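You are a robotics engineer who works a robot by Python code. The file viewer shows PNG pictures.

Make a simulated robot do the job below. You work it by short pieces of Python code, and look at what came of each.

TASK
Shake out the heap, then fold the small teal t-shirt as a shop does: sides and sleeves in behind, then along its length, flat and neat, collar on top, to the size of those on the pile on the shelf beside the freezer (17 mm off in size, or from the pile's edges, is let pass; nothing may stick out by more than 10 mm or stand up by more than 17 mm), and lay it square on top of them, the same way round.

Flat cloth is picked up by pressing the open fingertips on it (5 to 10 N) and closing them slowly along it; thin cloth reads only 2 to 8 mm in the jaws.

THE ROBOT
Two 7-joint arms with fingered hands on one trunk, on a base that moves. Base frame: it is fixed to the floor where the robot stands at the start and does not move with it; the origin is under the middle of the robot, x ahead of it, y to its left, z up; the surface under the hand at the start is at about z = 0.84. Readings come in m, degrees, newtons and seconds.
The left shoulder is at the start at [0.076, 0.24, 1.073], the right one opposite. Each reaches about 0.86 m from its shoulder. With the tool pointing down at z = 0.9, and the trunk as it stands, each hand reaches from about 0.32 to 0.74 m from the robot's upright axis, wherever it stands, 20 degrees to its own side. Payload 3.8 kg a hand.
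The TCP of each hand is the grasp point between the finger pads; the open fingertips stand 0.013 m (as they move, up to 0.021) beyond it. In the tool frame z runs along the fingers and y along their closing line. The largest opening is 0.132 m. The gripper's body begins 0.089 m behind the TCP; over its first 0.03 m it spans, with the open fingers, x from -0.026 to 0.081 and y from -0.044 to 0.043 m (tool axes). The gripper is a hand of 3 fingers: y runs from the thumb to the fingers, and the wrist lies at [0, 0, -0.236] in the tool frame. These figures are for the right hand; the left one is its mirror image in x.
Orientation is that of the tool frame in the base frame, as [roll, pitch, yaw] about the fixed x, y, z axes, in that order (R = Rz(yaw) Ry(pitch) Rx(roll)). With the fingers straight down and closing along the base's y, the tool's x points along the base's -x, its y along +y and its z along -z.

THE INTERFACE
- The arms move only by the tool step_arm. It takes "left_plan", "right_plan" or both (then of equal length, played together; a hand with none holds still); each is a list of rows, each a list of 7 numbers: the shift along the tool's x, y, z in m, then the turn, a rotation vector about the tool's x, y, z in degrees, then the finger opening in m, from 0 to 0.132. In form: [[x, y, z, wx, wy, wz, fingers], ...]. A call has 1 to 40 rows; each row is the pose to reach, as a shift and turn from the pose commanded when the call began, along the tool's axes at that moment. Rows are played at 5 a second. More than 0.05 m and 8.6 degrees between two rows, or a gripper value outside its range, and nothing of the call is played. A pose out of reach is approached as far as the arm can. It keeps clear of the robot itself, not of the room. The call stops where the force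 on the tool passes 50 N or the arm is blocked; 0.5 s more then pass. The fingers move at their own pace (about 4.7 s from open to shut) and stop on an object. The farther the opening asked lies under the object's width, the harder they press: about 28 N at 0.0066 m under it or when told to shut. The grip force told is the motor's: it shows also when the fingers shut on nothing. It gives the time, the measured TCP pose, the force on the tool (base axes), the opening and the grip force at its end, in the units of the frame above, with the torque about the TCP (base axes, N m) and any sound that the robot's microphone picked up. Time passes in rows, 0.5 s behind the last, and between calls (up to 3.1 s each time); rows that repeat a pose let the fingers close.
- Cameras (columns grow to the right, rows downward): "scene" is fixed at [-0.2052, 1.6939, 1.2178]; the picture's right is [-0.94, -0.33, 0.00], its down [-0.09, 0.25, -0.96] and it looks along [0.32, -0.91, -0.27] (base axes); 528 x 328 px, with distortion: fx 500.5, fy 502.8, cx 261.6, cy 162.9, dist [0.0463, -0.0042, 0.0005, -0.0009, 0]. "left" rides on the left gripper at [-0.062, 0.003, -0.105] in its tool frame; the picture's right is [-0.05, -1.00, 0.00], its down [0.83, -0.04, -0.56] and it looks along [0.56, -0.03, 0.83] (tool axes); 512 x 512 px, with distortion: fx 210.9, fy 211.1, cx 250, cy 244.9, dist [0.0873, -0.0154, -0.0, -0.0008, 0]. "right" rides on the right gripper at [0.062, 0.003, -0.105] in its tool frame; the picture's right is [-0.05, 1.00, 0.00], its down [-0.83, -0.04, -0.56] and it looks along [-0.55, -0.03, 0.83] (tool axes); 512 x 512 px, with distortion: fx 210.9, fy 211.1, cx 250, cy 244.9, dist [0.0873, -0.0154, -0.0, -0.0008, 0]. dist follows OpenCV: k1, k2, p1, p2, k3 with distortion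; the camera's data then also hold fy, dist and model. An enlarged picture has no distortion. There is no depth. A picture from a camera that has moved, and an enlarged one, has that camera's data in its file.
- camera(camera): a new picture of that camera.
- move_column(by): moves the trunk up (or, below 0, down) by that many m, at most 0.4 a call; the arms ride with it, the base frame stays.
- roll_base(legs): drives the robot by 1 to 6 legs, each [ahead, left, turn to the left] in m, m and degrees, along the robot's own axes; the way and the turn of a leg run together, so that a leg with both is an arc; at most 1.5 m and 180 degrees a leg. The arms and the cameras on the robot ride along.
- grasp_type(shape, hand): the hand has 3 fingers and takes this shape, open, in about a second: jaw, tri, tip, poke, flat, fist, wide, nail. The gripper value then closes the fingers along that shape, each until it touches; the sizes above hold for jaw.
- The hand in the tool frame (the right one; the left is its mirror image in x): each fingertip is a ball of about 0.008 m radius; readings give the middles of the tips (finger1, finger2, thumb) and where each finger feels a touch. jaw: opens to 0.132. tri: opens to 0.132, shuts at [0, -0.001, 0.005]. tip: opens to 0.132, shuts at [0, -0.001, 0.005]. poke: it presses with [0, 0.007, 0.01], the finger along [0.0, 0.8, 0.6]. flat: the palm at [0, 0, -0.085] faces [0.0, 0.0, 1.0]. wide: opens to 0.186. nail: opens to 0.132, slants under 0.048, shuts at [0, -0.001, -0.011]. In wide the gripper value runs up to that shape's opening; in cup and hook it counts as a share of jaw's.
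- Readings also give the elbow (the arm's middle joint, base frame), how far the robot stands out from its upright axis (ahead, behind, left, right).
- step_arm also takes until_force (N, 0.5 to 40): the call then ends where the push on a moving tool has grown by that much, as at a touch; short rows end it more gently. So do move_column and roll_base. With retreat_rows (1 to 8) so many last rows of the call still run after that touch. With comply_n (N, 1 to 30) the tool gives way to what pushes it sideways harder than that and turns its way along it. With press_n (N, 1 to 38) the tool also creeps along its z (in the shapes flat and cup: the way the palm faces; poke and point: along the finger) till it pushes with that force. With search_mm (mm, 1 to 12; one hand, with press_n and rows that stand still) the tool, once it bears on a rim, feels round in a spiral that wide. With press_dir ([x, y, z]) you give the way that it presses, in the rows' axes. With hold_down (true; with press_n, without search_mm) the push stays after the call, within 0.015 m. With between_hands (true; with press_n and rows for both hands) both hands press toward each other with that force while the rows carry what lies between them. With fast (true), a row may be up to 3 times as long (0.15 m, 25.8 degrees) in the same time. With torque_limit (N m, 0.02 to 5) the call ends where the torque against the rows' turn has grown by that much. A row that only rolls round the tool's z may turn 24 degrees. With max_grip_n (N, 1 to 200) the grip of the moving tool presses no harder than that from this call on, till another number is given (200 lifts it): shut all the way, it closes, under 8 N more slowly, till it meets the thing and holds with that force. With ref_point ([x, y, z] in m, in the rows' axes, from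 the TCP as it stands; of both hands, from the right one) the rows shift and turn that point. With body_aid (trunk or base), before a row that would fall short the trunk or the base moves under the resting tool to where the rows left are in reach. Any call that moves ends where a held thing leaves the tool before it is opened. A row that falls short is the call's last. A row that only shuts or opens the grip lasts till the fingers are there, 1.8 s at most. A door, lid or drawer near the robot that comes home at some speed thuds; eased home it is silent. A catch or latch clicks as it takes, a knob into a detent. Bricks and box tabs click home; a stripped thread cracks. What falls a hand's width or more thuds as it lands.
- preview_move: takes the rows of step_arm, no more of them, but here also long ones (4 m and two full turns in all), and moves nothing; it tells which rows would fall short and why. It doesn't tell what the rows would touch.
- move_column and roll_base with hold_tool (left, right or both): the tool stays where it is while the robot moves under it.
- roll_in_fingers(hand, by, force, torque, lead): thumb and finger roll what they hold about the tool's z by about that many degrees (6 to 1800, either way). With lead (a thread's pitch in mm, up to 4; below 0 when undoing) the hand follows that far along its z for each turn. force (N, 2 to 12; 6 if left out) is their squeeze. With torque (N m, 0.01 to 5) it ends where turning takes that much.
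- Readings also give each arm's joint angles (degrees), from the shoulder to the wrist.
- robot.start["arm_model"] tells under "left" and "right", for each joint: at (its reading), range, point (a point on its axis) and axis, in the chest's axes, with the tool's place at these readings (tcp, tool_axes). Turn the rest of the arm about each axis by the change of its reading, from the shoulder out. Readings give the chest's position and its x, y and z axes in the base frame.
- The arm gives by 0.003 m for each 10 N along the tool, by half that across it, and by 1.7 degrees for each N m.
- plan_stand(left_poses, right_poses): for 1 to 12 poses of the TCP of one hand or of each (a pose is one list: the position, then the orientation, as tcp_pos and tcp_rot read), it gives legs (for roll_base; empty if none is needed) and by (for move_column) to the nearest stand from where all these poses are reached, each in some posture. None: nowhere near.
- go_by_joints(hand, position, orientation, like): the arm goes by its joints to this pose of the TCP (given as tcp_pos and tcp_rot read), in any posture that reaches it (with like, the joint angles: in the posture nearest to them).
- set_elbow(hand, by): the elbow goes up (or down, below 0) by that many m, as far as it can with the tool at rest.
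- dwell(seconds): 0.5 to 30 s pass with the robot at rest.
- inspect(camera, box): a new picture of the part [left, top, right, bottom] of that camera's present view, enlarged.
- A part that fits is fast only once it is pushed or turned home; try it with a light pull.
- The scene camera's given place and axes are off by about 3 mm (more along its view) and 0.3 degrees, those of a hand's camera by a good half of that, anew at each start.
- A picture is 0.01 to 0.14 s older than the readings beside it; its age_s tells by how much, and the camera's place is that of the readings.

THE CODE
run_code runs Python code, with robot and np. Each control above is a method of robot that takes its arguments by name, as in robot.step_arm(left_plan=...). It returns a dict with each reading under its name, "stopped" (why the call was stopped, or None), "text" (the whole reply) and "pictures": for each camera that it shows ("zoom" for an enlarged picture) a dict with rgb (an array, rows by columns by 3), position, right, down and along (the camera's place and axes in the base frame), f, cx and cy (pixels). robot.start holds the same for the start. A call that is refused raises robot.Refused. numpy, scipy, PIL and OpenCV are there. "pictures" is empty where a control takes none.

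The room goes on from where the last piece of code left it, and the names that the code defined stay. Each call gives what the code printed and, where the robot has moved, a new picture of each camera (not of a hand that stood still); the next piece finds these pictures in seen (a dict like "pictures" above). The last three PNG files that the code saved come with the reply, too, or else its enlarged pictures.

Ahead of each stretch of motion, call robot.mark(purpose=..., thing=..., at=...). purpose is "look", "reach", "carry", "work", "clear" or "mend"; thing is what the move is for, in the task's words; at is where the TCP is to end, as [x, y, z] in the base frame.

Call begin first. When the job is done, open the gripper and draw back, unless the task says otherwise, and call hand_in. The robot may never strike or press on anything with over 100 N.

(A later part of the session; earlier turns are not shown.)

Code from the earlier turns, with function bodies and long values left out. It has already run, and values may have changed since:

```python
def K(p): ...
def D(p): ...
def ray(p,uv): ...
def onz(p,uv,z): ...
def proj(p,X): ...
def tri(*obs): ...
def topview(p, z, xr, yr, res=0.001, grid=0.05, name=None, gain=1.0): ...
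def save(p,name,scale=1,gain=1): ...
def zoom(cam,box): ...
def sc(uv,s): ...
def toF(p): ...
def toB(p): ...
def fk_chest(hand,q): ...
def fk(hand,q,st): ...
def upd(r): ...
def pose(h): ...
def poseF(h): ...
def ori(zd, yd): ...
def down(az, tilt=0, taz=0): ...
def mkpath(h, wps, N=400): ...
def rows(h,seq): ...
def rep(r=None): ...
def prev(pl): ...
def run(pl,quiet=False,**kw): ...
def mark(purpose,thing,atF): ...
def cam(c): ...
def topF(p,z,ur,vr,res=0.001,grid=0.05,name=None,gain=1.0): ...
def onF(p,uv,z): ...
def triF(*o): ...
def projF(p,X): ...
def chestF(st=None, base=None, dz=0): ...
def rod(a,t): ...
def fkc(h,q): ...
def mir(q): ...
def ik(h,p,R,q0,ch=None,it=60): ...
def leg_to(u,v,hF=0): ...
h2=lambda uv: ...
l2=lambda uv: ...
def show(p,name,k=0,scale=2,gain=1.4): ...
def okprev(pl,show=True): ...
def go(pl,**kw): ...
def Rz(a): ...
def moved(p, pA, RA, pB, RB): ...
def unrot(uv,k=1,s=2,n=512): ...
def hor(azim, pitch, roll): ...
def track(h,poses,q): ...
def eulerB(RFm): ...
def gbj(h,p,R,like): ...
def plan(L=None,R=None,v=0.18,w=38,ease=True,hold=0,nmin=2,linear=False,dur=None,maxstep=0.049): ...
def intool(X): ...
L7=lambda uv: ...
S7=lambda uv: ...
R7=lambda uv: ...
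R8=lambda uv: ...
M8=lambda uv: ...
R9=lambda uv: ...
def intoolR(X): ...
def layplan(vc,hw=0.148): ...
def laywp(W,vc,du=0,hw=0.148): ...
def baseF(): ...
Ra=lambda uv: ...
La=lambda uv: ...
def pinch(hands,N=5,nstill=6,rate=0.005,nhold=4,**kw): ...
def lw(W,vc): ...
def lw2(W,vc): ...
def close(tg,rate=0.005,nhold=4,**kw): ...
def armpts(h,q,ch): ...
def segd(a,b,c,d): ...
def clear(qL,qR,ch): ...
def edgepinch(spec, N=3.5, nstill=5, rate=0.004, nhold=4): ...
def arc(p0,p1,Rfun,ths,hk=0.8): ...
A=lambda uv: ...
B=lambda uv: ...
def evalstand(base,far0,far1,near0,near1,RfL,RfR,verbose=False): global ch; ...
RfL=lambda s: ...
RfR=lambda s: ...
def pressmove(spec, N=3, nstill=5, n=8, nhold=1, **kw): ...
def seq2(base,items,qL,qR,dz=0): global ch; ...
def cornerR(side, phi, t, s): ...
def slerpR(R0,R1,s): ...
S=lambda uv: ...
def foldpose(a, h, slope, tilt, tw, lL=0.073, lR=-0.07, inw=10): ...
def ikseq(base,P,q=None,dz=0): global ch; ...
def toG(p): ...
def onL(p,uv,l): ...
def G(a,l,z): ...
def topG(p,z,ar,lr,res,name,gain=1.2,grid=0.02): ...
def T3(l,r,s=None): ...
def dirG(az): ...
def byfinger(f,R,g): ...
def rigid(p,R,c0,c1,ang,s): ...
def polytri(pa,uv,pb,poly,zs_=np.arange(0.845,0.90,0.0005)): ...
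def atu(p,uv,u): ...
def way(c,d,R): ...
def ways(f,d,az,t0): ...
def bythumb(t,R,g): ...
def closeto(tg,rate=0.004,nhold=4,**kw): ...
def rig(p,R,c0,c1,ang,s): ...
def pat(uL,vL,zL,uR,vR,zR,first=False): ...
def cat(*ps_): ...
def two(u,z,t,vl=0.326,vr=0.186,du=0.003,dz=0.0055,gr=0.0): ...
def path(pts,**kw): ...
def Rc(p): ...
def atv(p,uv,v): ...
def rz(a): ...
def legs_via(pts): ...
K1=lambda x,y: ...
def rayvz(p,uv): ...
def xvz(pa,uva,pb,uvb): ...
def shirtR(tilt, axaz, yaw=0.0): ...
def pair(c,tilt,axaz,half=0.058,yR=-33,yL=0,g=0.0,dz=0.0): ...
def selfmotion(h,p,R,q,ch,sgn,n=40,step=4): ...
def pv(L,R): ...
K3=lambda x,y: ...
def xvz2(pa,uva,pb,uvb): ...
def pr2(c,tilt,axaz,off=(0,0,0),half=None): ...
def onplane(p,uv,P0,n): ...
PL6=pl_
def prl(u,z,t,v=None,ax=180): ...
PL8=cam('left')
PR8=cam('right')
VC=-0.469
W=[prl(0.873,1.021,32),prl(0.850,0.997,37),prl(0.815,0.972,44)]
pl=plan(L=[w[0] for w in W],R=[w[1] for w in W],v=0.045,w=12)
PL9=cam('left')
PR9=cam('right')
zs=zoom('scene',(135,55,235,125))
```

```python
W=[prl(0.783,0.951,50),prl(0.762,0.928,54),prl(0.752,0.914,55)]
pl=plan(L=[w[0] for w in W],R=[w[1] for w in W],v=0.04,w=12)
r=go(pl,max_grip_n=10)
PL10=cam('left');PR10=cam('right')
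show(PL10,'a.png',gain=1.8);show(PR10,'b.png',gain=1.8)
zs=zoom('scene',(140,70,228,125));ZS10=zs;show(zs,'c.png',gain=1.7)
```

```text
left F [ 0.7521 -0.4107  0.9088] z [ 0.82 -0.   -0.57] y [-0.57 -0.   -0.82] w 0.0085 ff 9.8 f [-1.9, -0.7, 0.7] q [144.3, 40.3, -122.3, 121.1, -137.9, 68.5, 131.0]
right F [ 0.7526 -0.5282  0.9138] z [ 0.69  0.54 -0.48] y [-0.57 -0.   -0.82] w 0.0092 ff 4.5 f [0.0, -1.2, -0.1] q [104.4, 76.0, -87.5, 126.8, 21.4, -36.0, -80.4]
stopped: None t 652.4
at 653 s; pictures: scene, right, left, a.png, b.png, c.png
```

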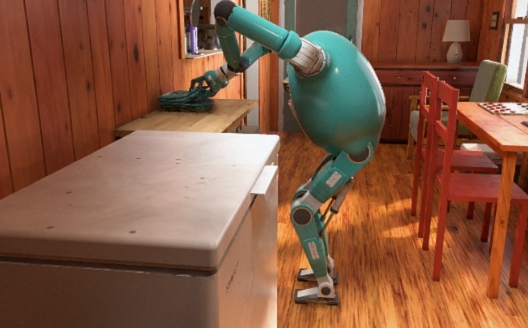

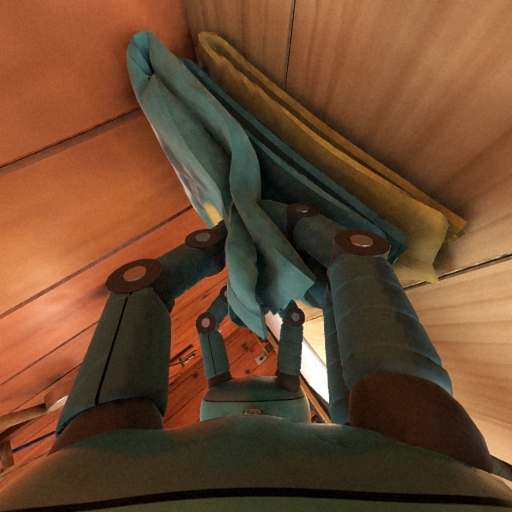

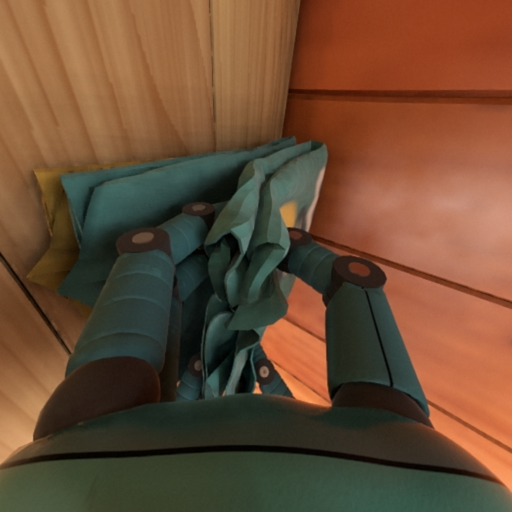

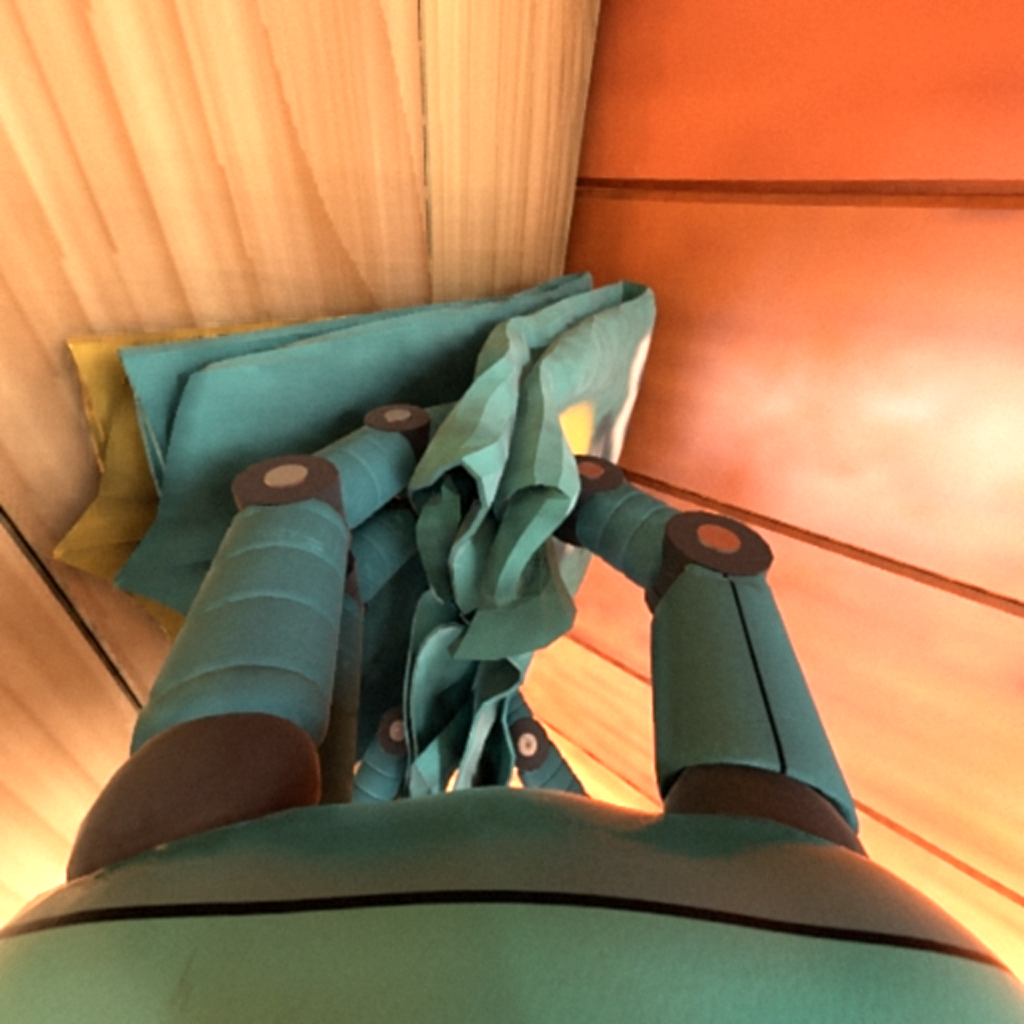

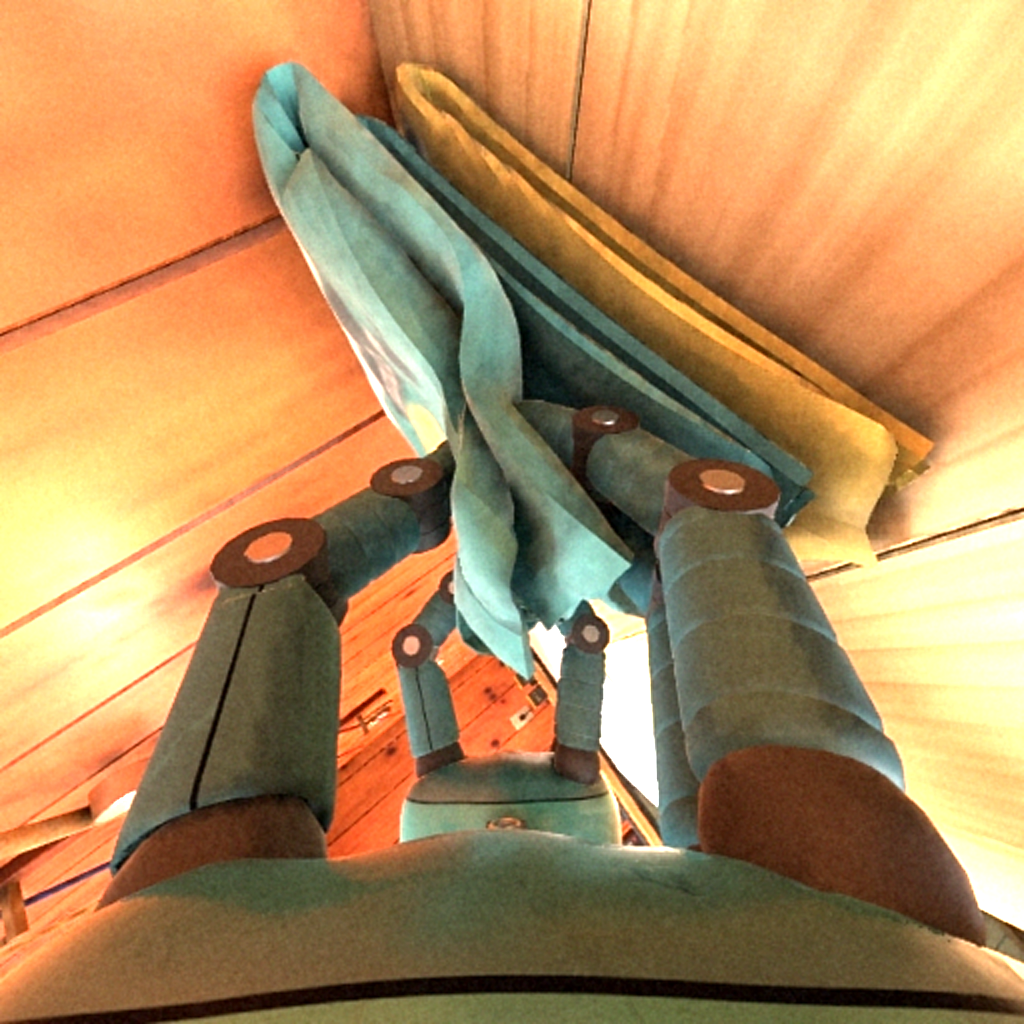

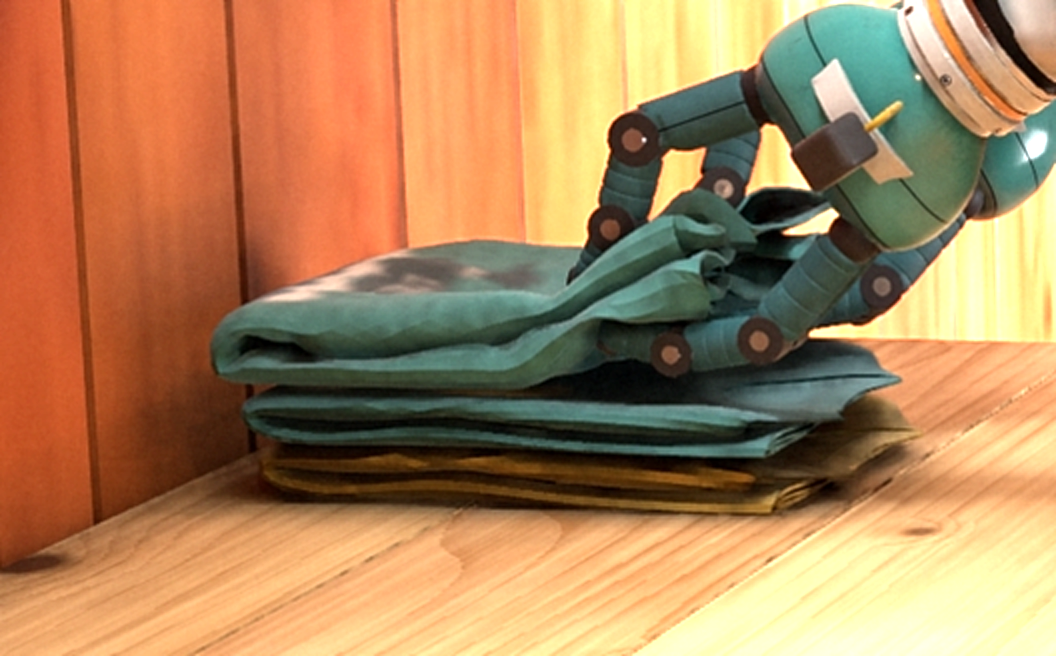

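```python
print('scene fold L',atv(zs,(211,350),-0.378),'bottom',atv(zs,(400,386),-0.378),'top',atv(zs,(400,298),-0.40),'pile fold',atv(zs,(243,412),-0.375),'pile top',atv(zs,(400,398),-0.39),'yellow fold',atv(zs,(260,470),-0.383))
print('far top R',atv(zs,(470,241),-0.54))
print('tri fold corner L',triF((zs,S((211,350))),(PL10,S((640,283)))),'pile',triF((zs,S((243,412))),(PL10,S((589,274)))))
print('L side',onF(PL10,S((510,322)),0.885),onF(PL10,S((560,300)),0.885),'pile side',onF(PL10,S((430,305)),0.862),onF(PL10,S((120,350)),0.857))
for z in (0.888,0.892,0.896): print('R fold corner',onF(PR10,S((280,66)),z),onF(PR10,S((480,265)),z-0.003))
print('R pile corner',onF(PR10,S((360,117)),0.868),'side',onF(PR10,S((560,275)),0.862),onF(PR10,S((812,478)),0.86),'yellow',onF(PR10,S((403,66)),0.846),onF(PR10,S((935,445)),0.841))
print('pile R corner tri',triF((PR10,S((357,116))),(PR8,S((682,88)))),'yellow',triF((PR10,S((400,68))),(PR8,S((730,20)))))
```

```text
scene fold L [ 0.8988 -0.378   0.8987] bottom [ 0.8278 -0.378   0.8873] top [ 0.8339 -0.4     0.9161] pile fold [ 0.8868 -0.375   0.8768] pile top [ 0.8322 -0.39    0.881 ] yellow fold [ 0.8845 -0.383   0.8543]
far top R [ 0.8533 -0.54    0.9187]
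tri fold corner L (array([ 0.8982, -0.3794,  0.8946]), [0.0041, 0.0041]) pile (array([ 0.8857, -0.3766,  0.8728]), [0.0041, 0.0041])
L side [ 0.7908 -0.3814  0.885 ] [ 0.8251 -0.3788  0.885 ] pile side [ 0.7775 -0.3782  0.862 ] [ 0.6961 -0.3786  0.857 ]
R fold corner [ 0.9172 -0.5511  0.888 ] [ 0.7989 -0.5482  0.885 ]
R fold corner [ 0.9016 -0.5574  0.892 ] [ 0.7923 -0.5544  0.889 ]
R fold corner [ 0.886  -0.5637  0.896 ] [ 0.7858 -0.5606  0.893 ]
R pile corner [ 0.9072 -0.5346  0.868 ] side [ 0.7893 -0.539   0.862 ] [ 0.6989 -0.54    0.86  ] yellow [ 0.9054 -0.544   0.846 ] [ 0.6897 -0.5477  0.841 ]
pile R corner tri (array([ 0.8906, -0.5426,  0.8753]), [0.0009, 0.0009]) yellow (array([ 0.884 , -0.5535,  0.8576]), [0.0002, 0.0002])
at 653 s; pictures: none, as the robot has not moved
```

```python
VC=-0.4645
W=[prl(0.740,0.9115,56)]
pl=plan(L=[w[0] for w in W],R=[w[1] for w in W],v=0.015,w=12)
r=go(pl,max_grip_n=10)
print(r.get('left_touch'),r.get('right_touch'))
PL11=cam('left');PR11=cam('right')
show(PL11,'a.png',gain=1.8);show(PR11,'b.png',gain=1.6)
zs=zoom('scene',(140,70,228,125));ZS11=zs;show(zs,'c.png',gain=1.7)
```

```text
left F [ 0.7398 -0.4065  0.9066] z [ 0.83  0.   -0.56] y [-0.56 -0.   -0.83] w 0.0085 ff 10.2 f [-1.9, -0.7, 0.4] q [144.0, 40.1, -122.2, 123.9, -139.2, 71.8, 133.4]
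right F [ 0.7397 -0.5226  0.9113] z [ 0.69  0.55 -0.47] y [-0.56  0.   -0.83] w 0.0078 ff 7.1 f [0.5, -1.6, 1.8] q [102.4, 75.8, -86.2, 129.4, 18.5, -38.5, -78.4]
stopped: None t 654.5
None [[0.0141, 0.0335, -0.0057], None, None]
at 655 s; pictures: scene, right, left, a.png, b.png, c.png
```

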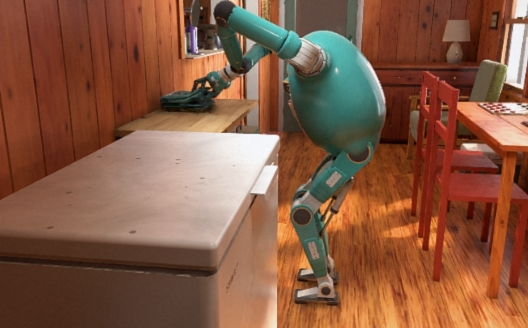

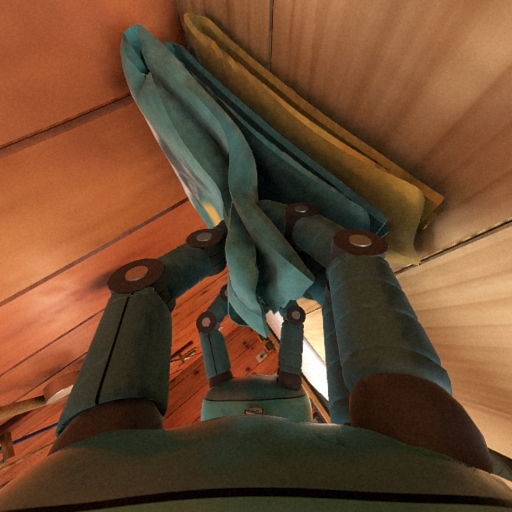

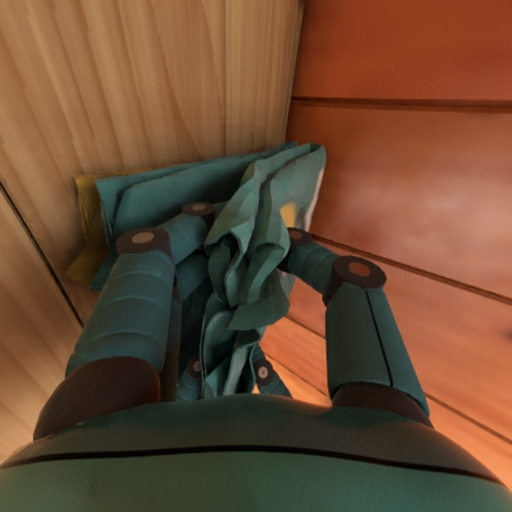

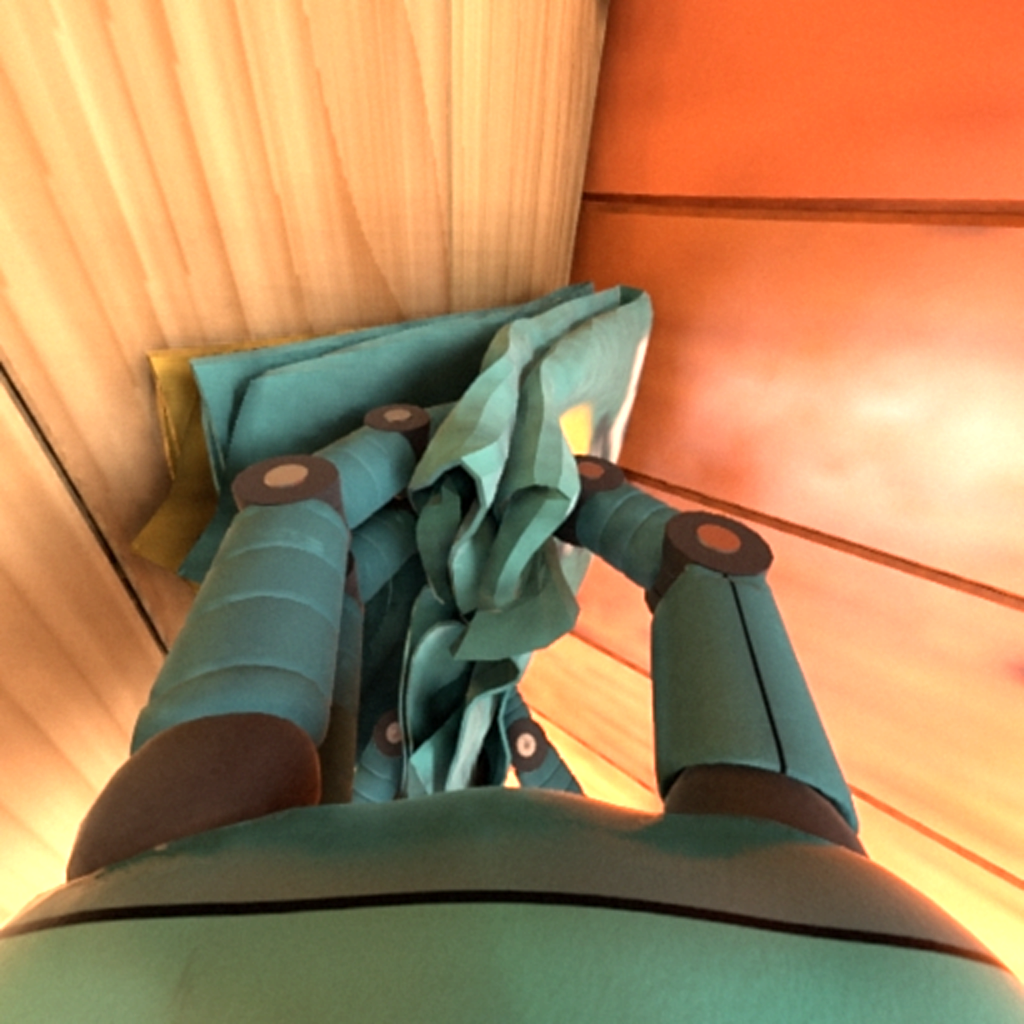

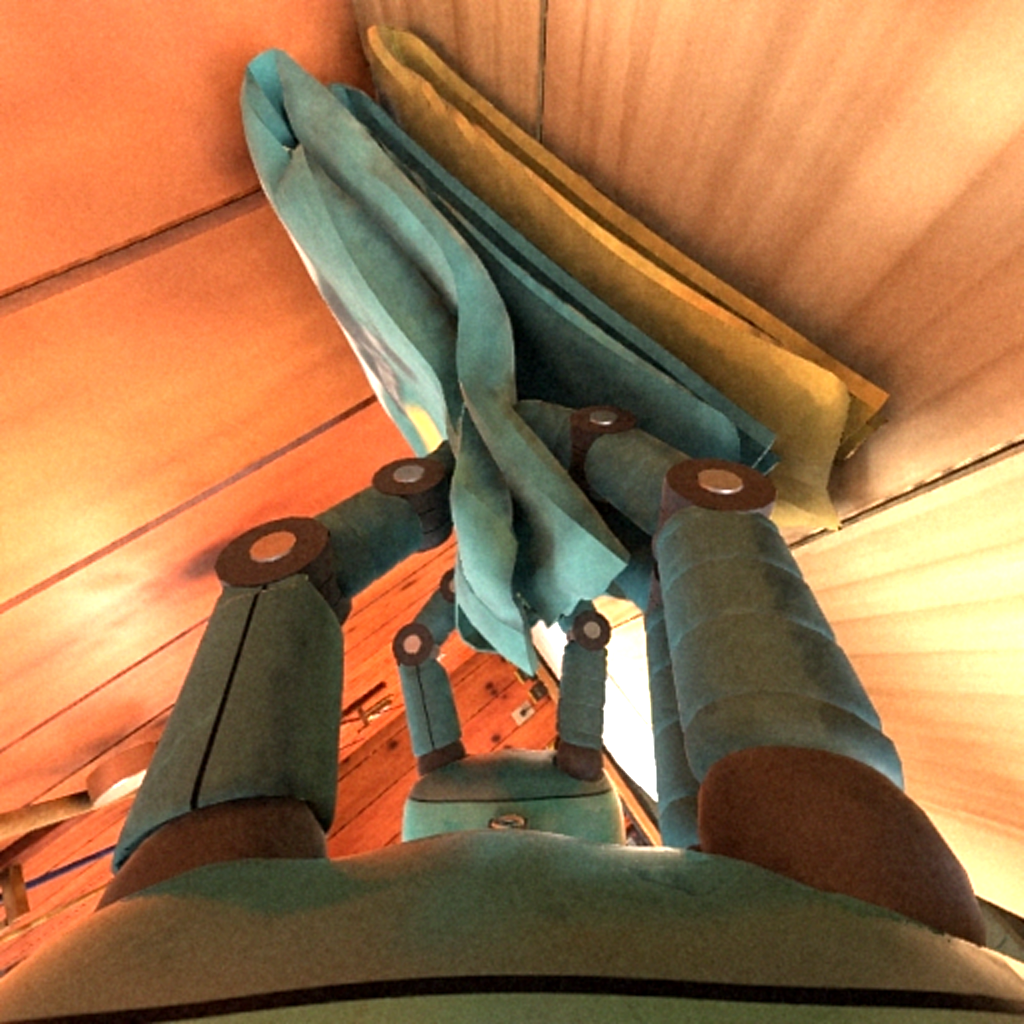

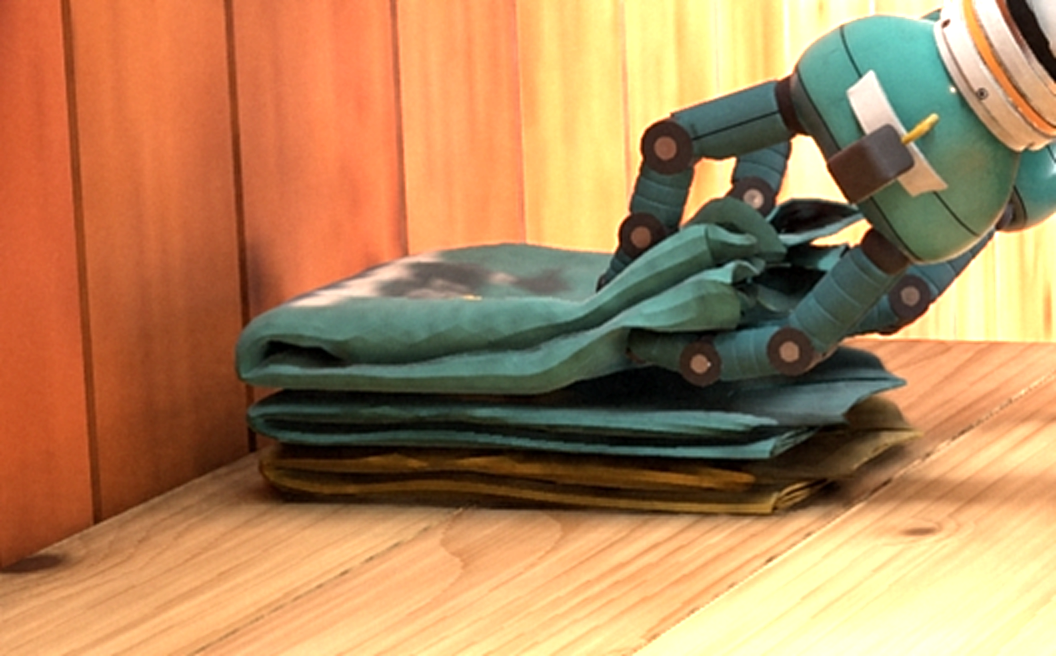

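```python
pL,RL=poseF('left');pR,RR=poseF('right')
fL=pL+RL@np.array([0,0.0125,0.005])+[0,0,0.001]
gs=np.linspace(0.0085,0.062,11)[1:]
pl={'left':[byfinger(fL,RL,g) for g in gs]+[byfinger(fL,RL,0.062)],'right':[(pR+[0,0,min(0.003,0.001*(i+1))],RR,0.0) for i in range(11)]}
mark('clear','folded t-shirt (left hand lets go)',[0.70,-0.36,0.93])
r=go(pl)
print(r.get('left_touch'),r.get('right_touch'))
PL12=cam('left')
show(PL12,'a.png',gain=1.8)
zs=zoom('scene',(140,70,228,125));show(zs,'c.png',gain=1.7)
```

```text
left F [ 0.7556 -0.4059  0.9305] z [ 0.83  0.   -0.56] y [-0.56 -0.   -0.83] w 0.0611 ff 0.0 f [-2.0, -0.6, 0.5] q [146.9, 42.1, -122.0, 121.8, -136.1, 68.4, 129.3]
right F [ 0.7397 -0.5229  0.9141] z [ 0.69  0.55 -0.47] y [-0.56  0.   -0.83] w 0.0059 ff 4.5 f [-0.1, -1.5, 0.4] q [102.9, 76.0, -86.2, 129.6, 19.1, -38.6, -78.5]
stopped: None t 657.1
None [[0.0139, 0.0345, -0.005], None, None]
at 658 s; pictures: scene, left, a.png, c.png
```

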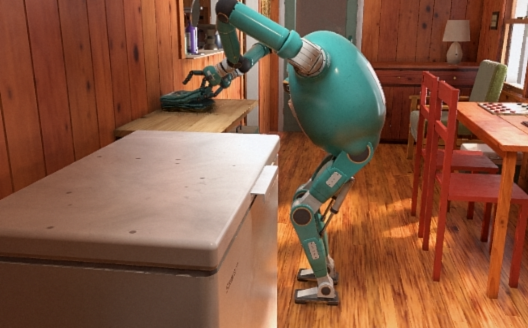

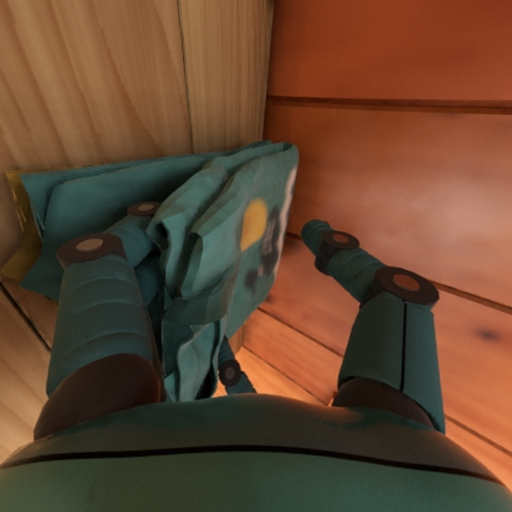

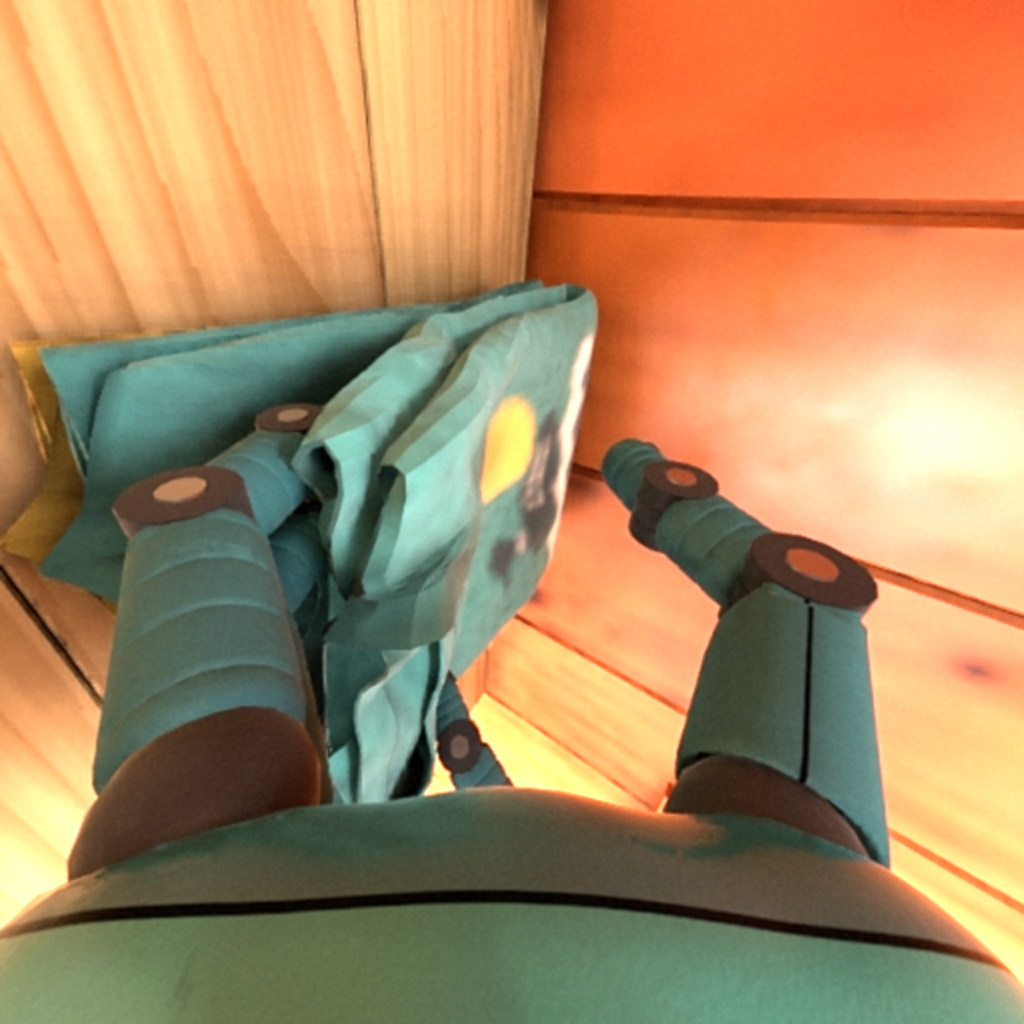

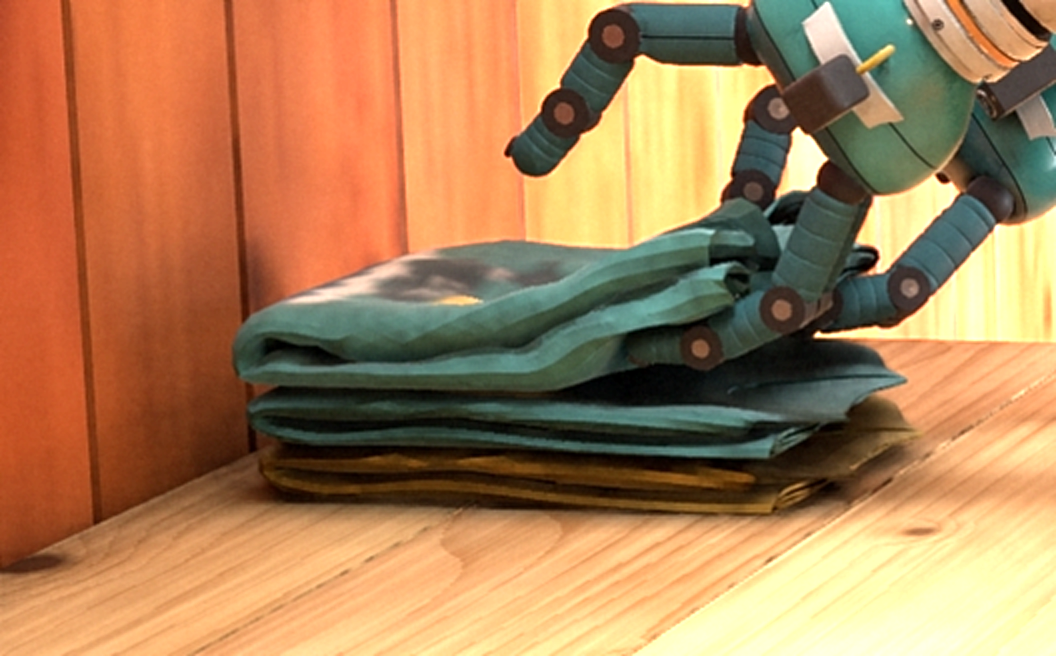

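```python
pL,RL=poseF('left');pR,RR=poseF('right')
pl=plan(L=[(pL+[-0.028,0.020,-0.001],RL,0.062),(pL+[-0.056,0.042,0.0],RL,0.062)],R=[(pR+[0,0,0.002],RR,0.0),(pR+[0,0,0.002],RR,0.0)],v=0.04)
r=go(pl)
print(r.get('left_touch'),r.get('right_touch'))
PL12=cam('left')
show(PL12,'a.png',gain=1.8)
zs=zoom('scene',(140,70,228,125));show(zs,'c.png',gain=1.7)
```

```text
left F [ 0.6992 -0.3639  0.9306] z [ 0.83  0.   -0.56] y [-0.56 -0.   -0.83] w 0.0614 ff 0.0 f [-2.1, -0.7, 0.6] q [145.8, 50.0, -121.2, 136.7, -140.8, 77.0, 132.7]
right F [ 0.7401 -0.5227  0.9164] z [ 0.69  0.55 -0.47] y [-0.56  0.   -0.83] w 0.0059 ff 4.7 f [0.0, -0.7, -0.3] q [103.2, 76.1, -86.2, 129.6, 19.5, -38.5, -78.7]
stopped: None t 660.5
None None
at 661 s; pictures: scene, left, a.png, c.png
```

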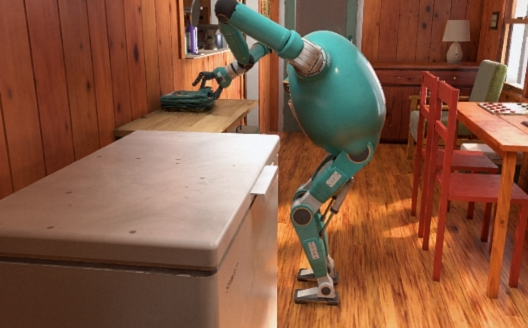

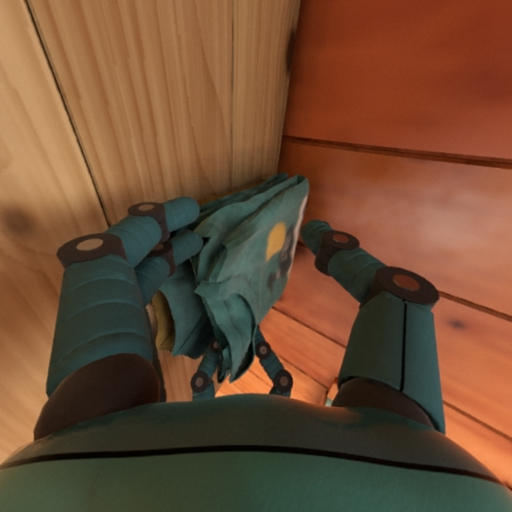

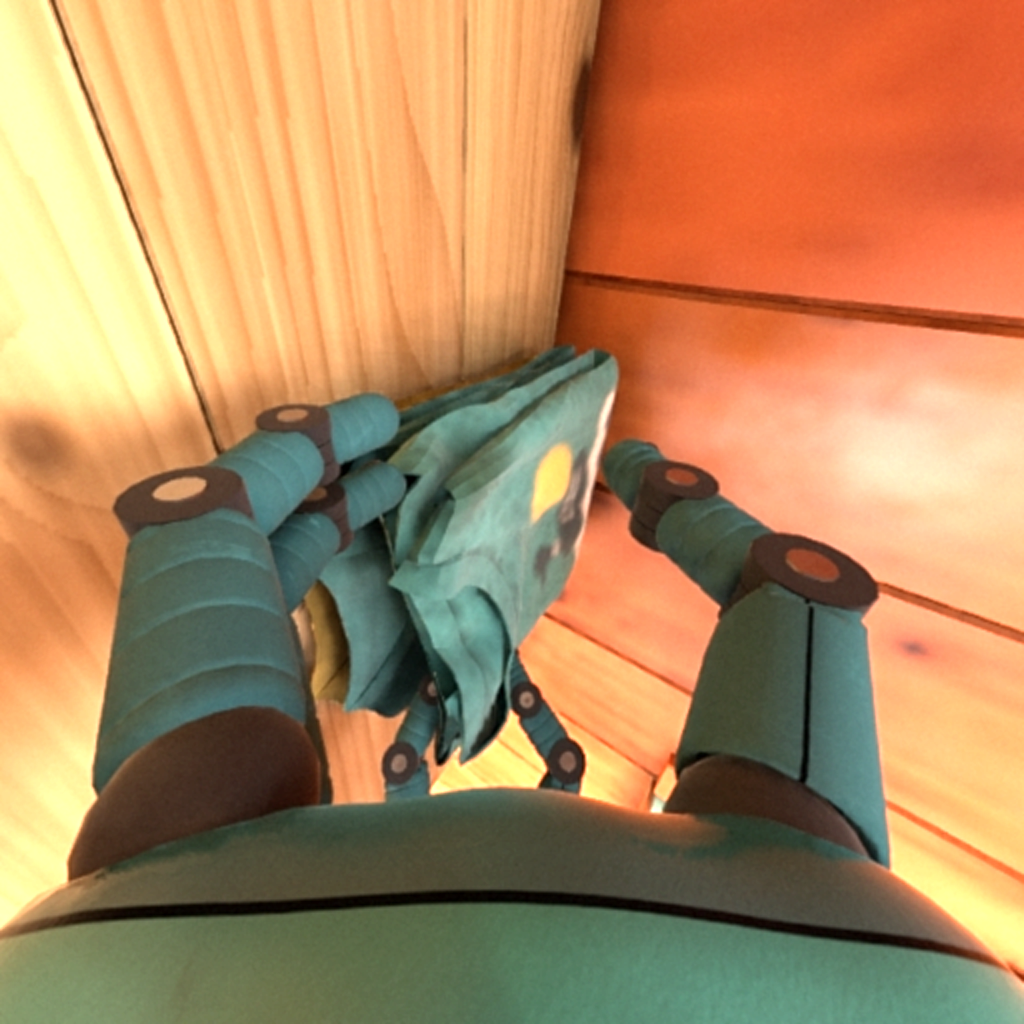

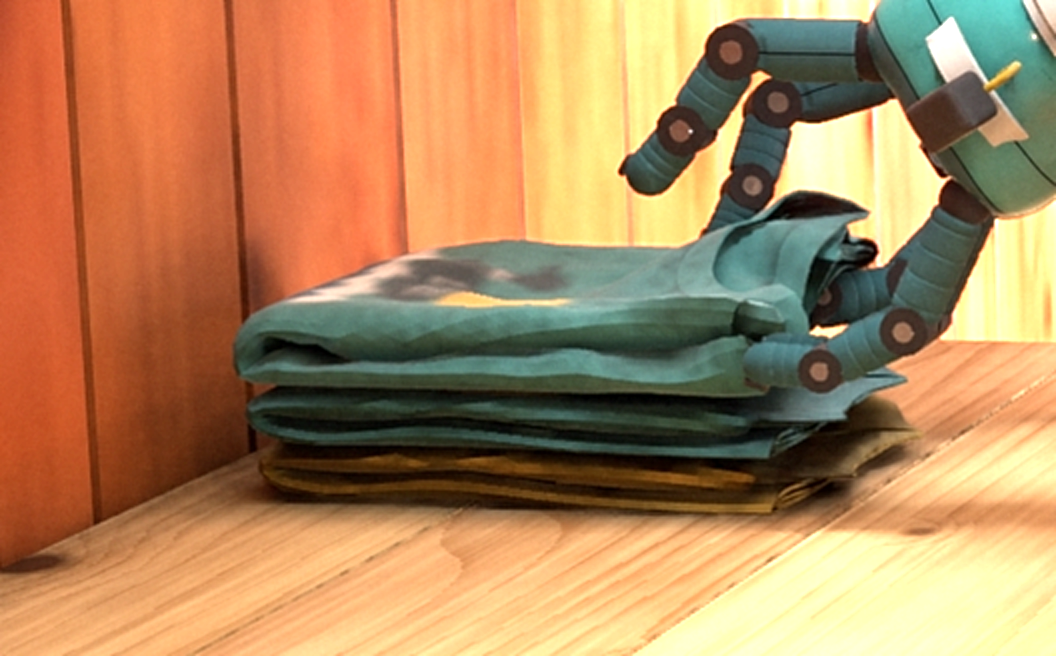

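```python
pL,RL=poseF('left')
L=[(pL+[-0.006,0.004,0.03],down(180,48,0),0.062),(np.array([0.725,-0.382,0.975]),down(180,20,0),0.062),(np.array([0.756,-0.401,0.94]),down(180),0.062),(np.array([0.757,-0.402,0.899]),down(180),0.062)]
pl=plan(L=L,v=[0.08,0.1,0.1,0.035],w=36,hold=3)
mark('work','folded t-shirt (pat flat and pin on the pile)',[0.757,-0.402,0.899])
r=go(pl)
print(r.get('left_mean force'),r.get('left_touch'),r.get('right_touch'))
PL12=cam('left')
show(PL12,'a.png',gain=1.8)
zs=zoom('scene',(140,70,228,125));show(zs,'c.png',gain=1.7)
```

```text
left F [ 0.7568 -0.4022  0.9003] z [ 0.  0. -1.] y [-1.  0. -0.] w 0.0614 ff 0.0 f [0.3, 0.1, 5.4] q [133.8, 40.5, -105.7, 74.5, -62.3, 74.6, 53.7]
right F [ 0.7398 -0.5227  0.9163] z [ 0.69  0.55 -0.47] y [-0.56  0.   -0.83] w 0.0059 ff 4.4 f [-0.1, -1.3, -0.1] q [103.0, 76.0, -86.2, 129.5, 19.3, -38.5, -78.6]
stopped: None t 665.5
[0.19, -0.07, 5.33] None None
at 666 s; pictures: scene, left, a.png, c.png
```

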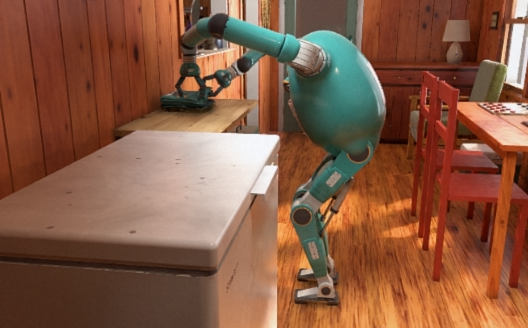

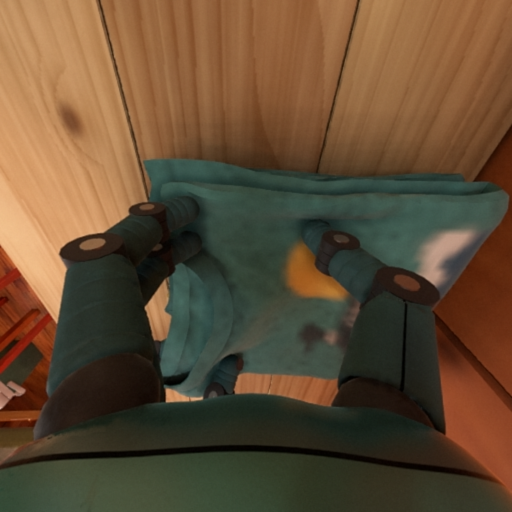

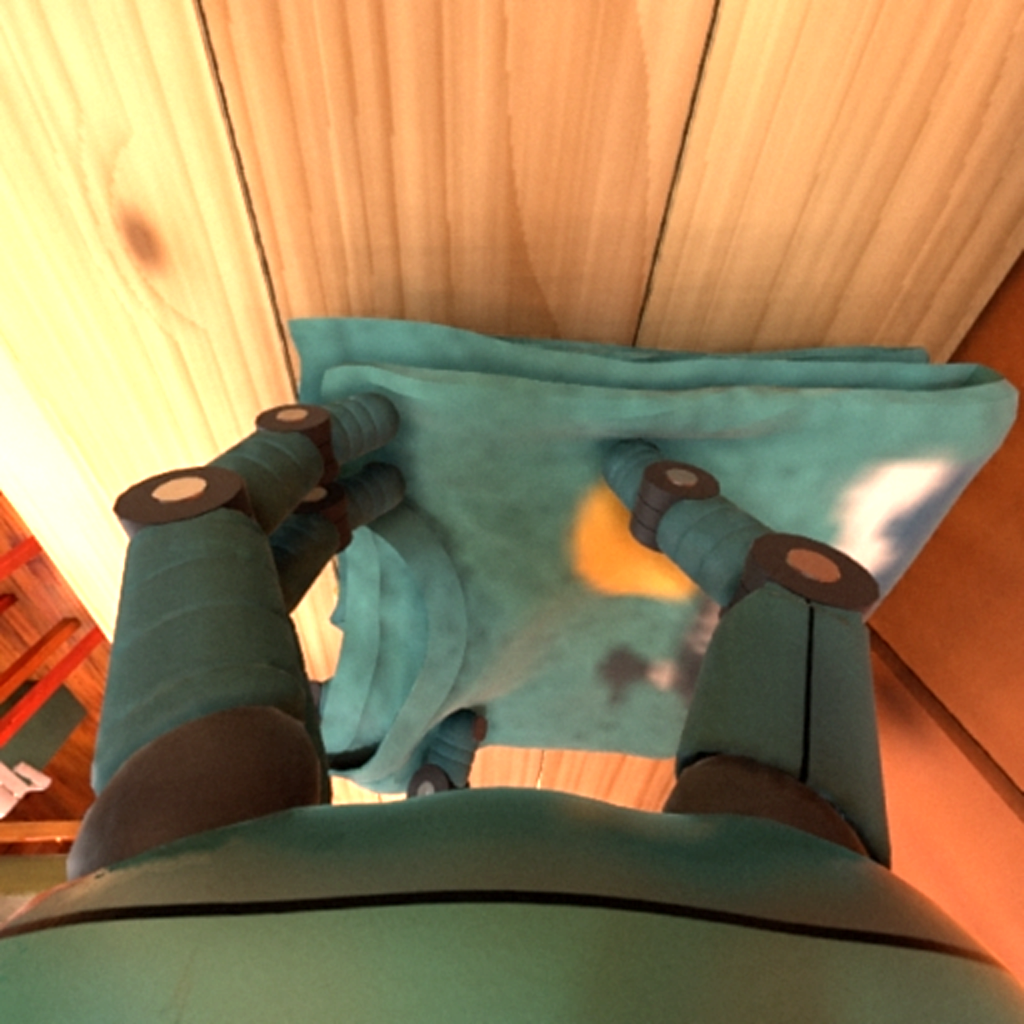

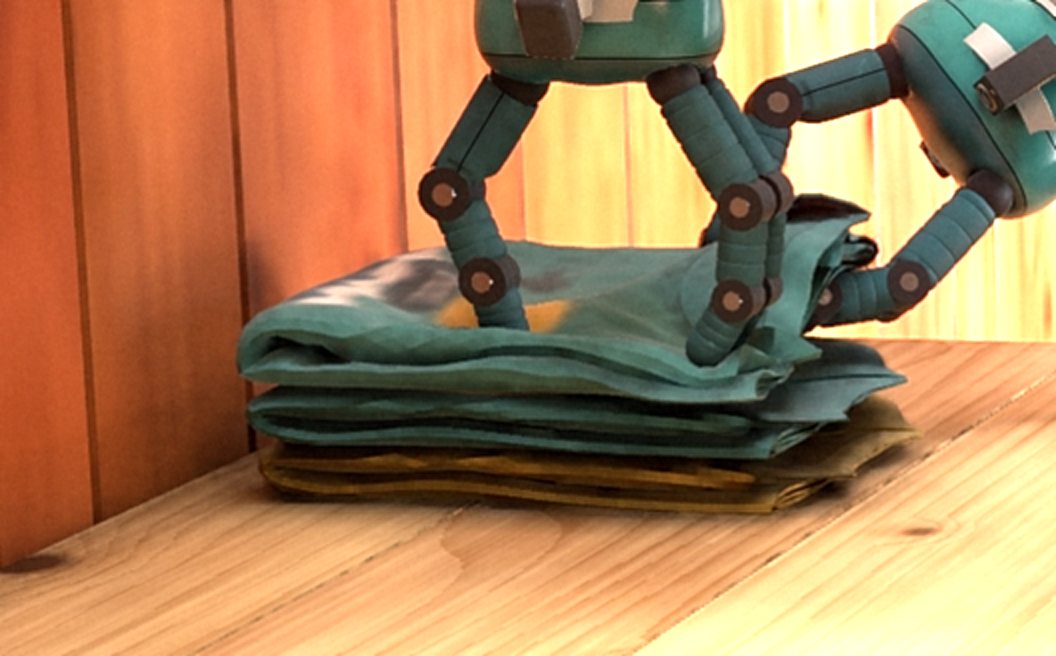

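```python
pR,RR=poseF('right')
fR=pR+RR@np.array([0,0.0115,0.005])+[0,0,-0.001]
gs=np.linspace(0.006,0.062,11)[1:]
seq=[byfinger(fR,RR,g) for g in gs]
pe=seq[-1][0]
for s in np.array([0.03,0.1,0.2,0.31,0.42,0.53,0.64,0.75,0.86,0.95,1.0]):
    seq.append((pe+s*np.array([-0.052,-0.052,-0.002]),RR,0.062))
pl={'right':seq}
mark('clear','folded t-shirt (right hand lets go)',[0.70,-0.575,0.937])
r=go(pl)
print(r.get('left_touch'),r.get('right_touch'))
PL13=cam('left');PR13=cam('right')
show(PL13,'a.png',gain=1.8);show(PR13,'b.png',gain=1.6)
zs=zoom('scene',(140,70,228,125));show(zs,'c.png',gain=1.7)
```

```text
left F [ 0.7568 -0.4022  0.9004] z [ 0.  0. -1.] y [-1.  0. -0.] w 0.0622 ff 0.0 f [0.5, 0.0, 5.2] q [133.8, 40.5, -105.7, 74.5, -62.3, 74.6, 53.7]
right F [ 0.7027 -0.5738  0.9364] z [ 0.69  0.55 -0.47] y [-0.56  0.   -0.83] w 0.0618 ff 0.1 f [-0.2, -1.2, -0.2] q [102.7, 89.6, -86.2, 138.3, 21.0, -33.7, -80.3]
stopped: None t 670.8
None None
at 671 s; pictures: scene, right, a.png, b.png, c.png
```

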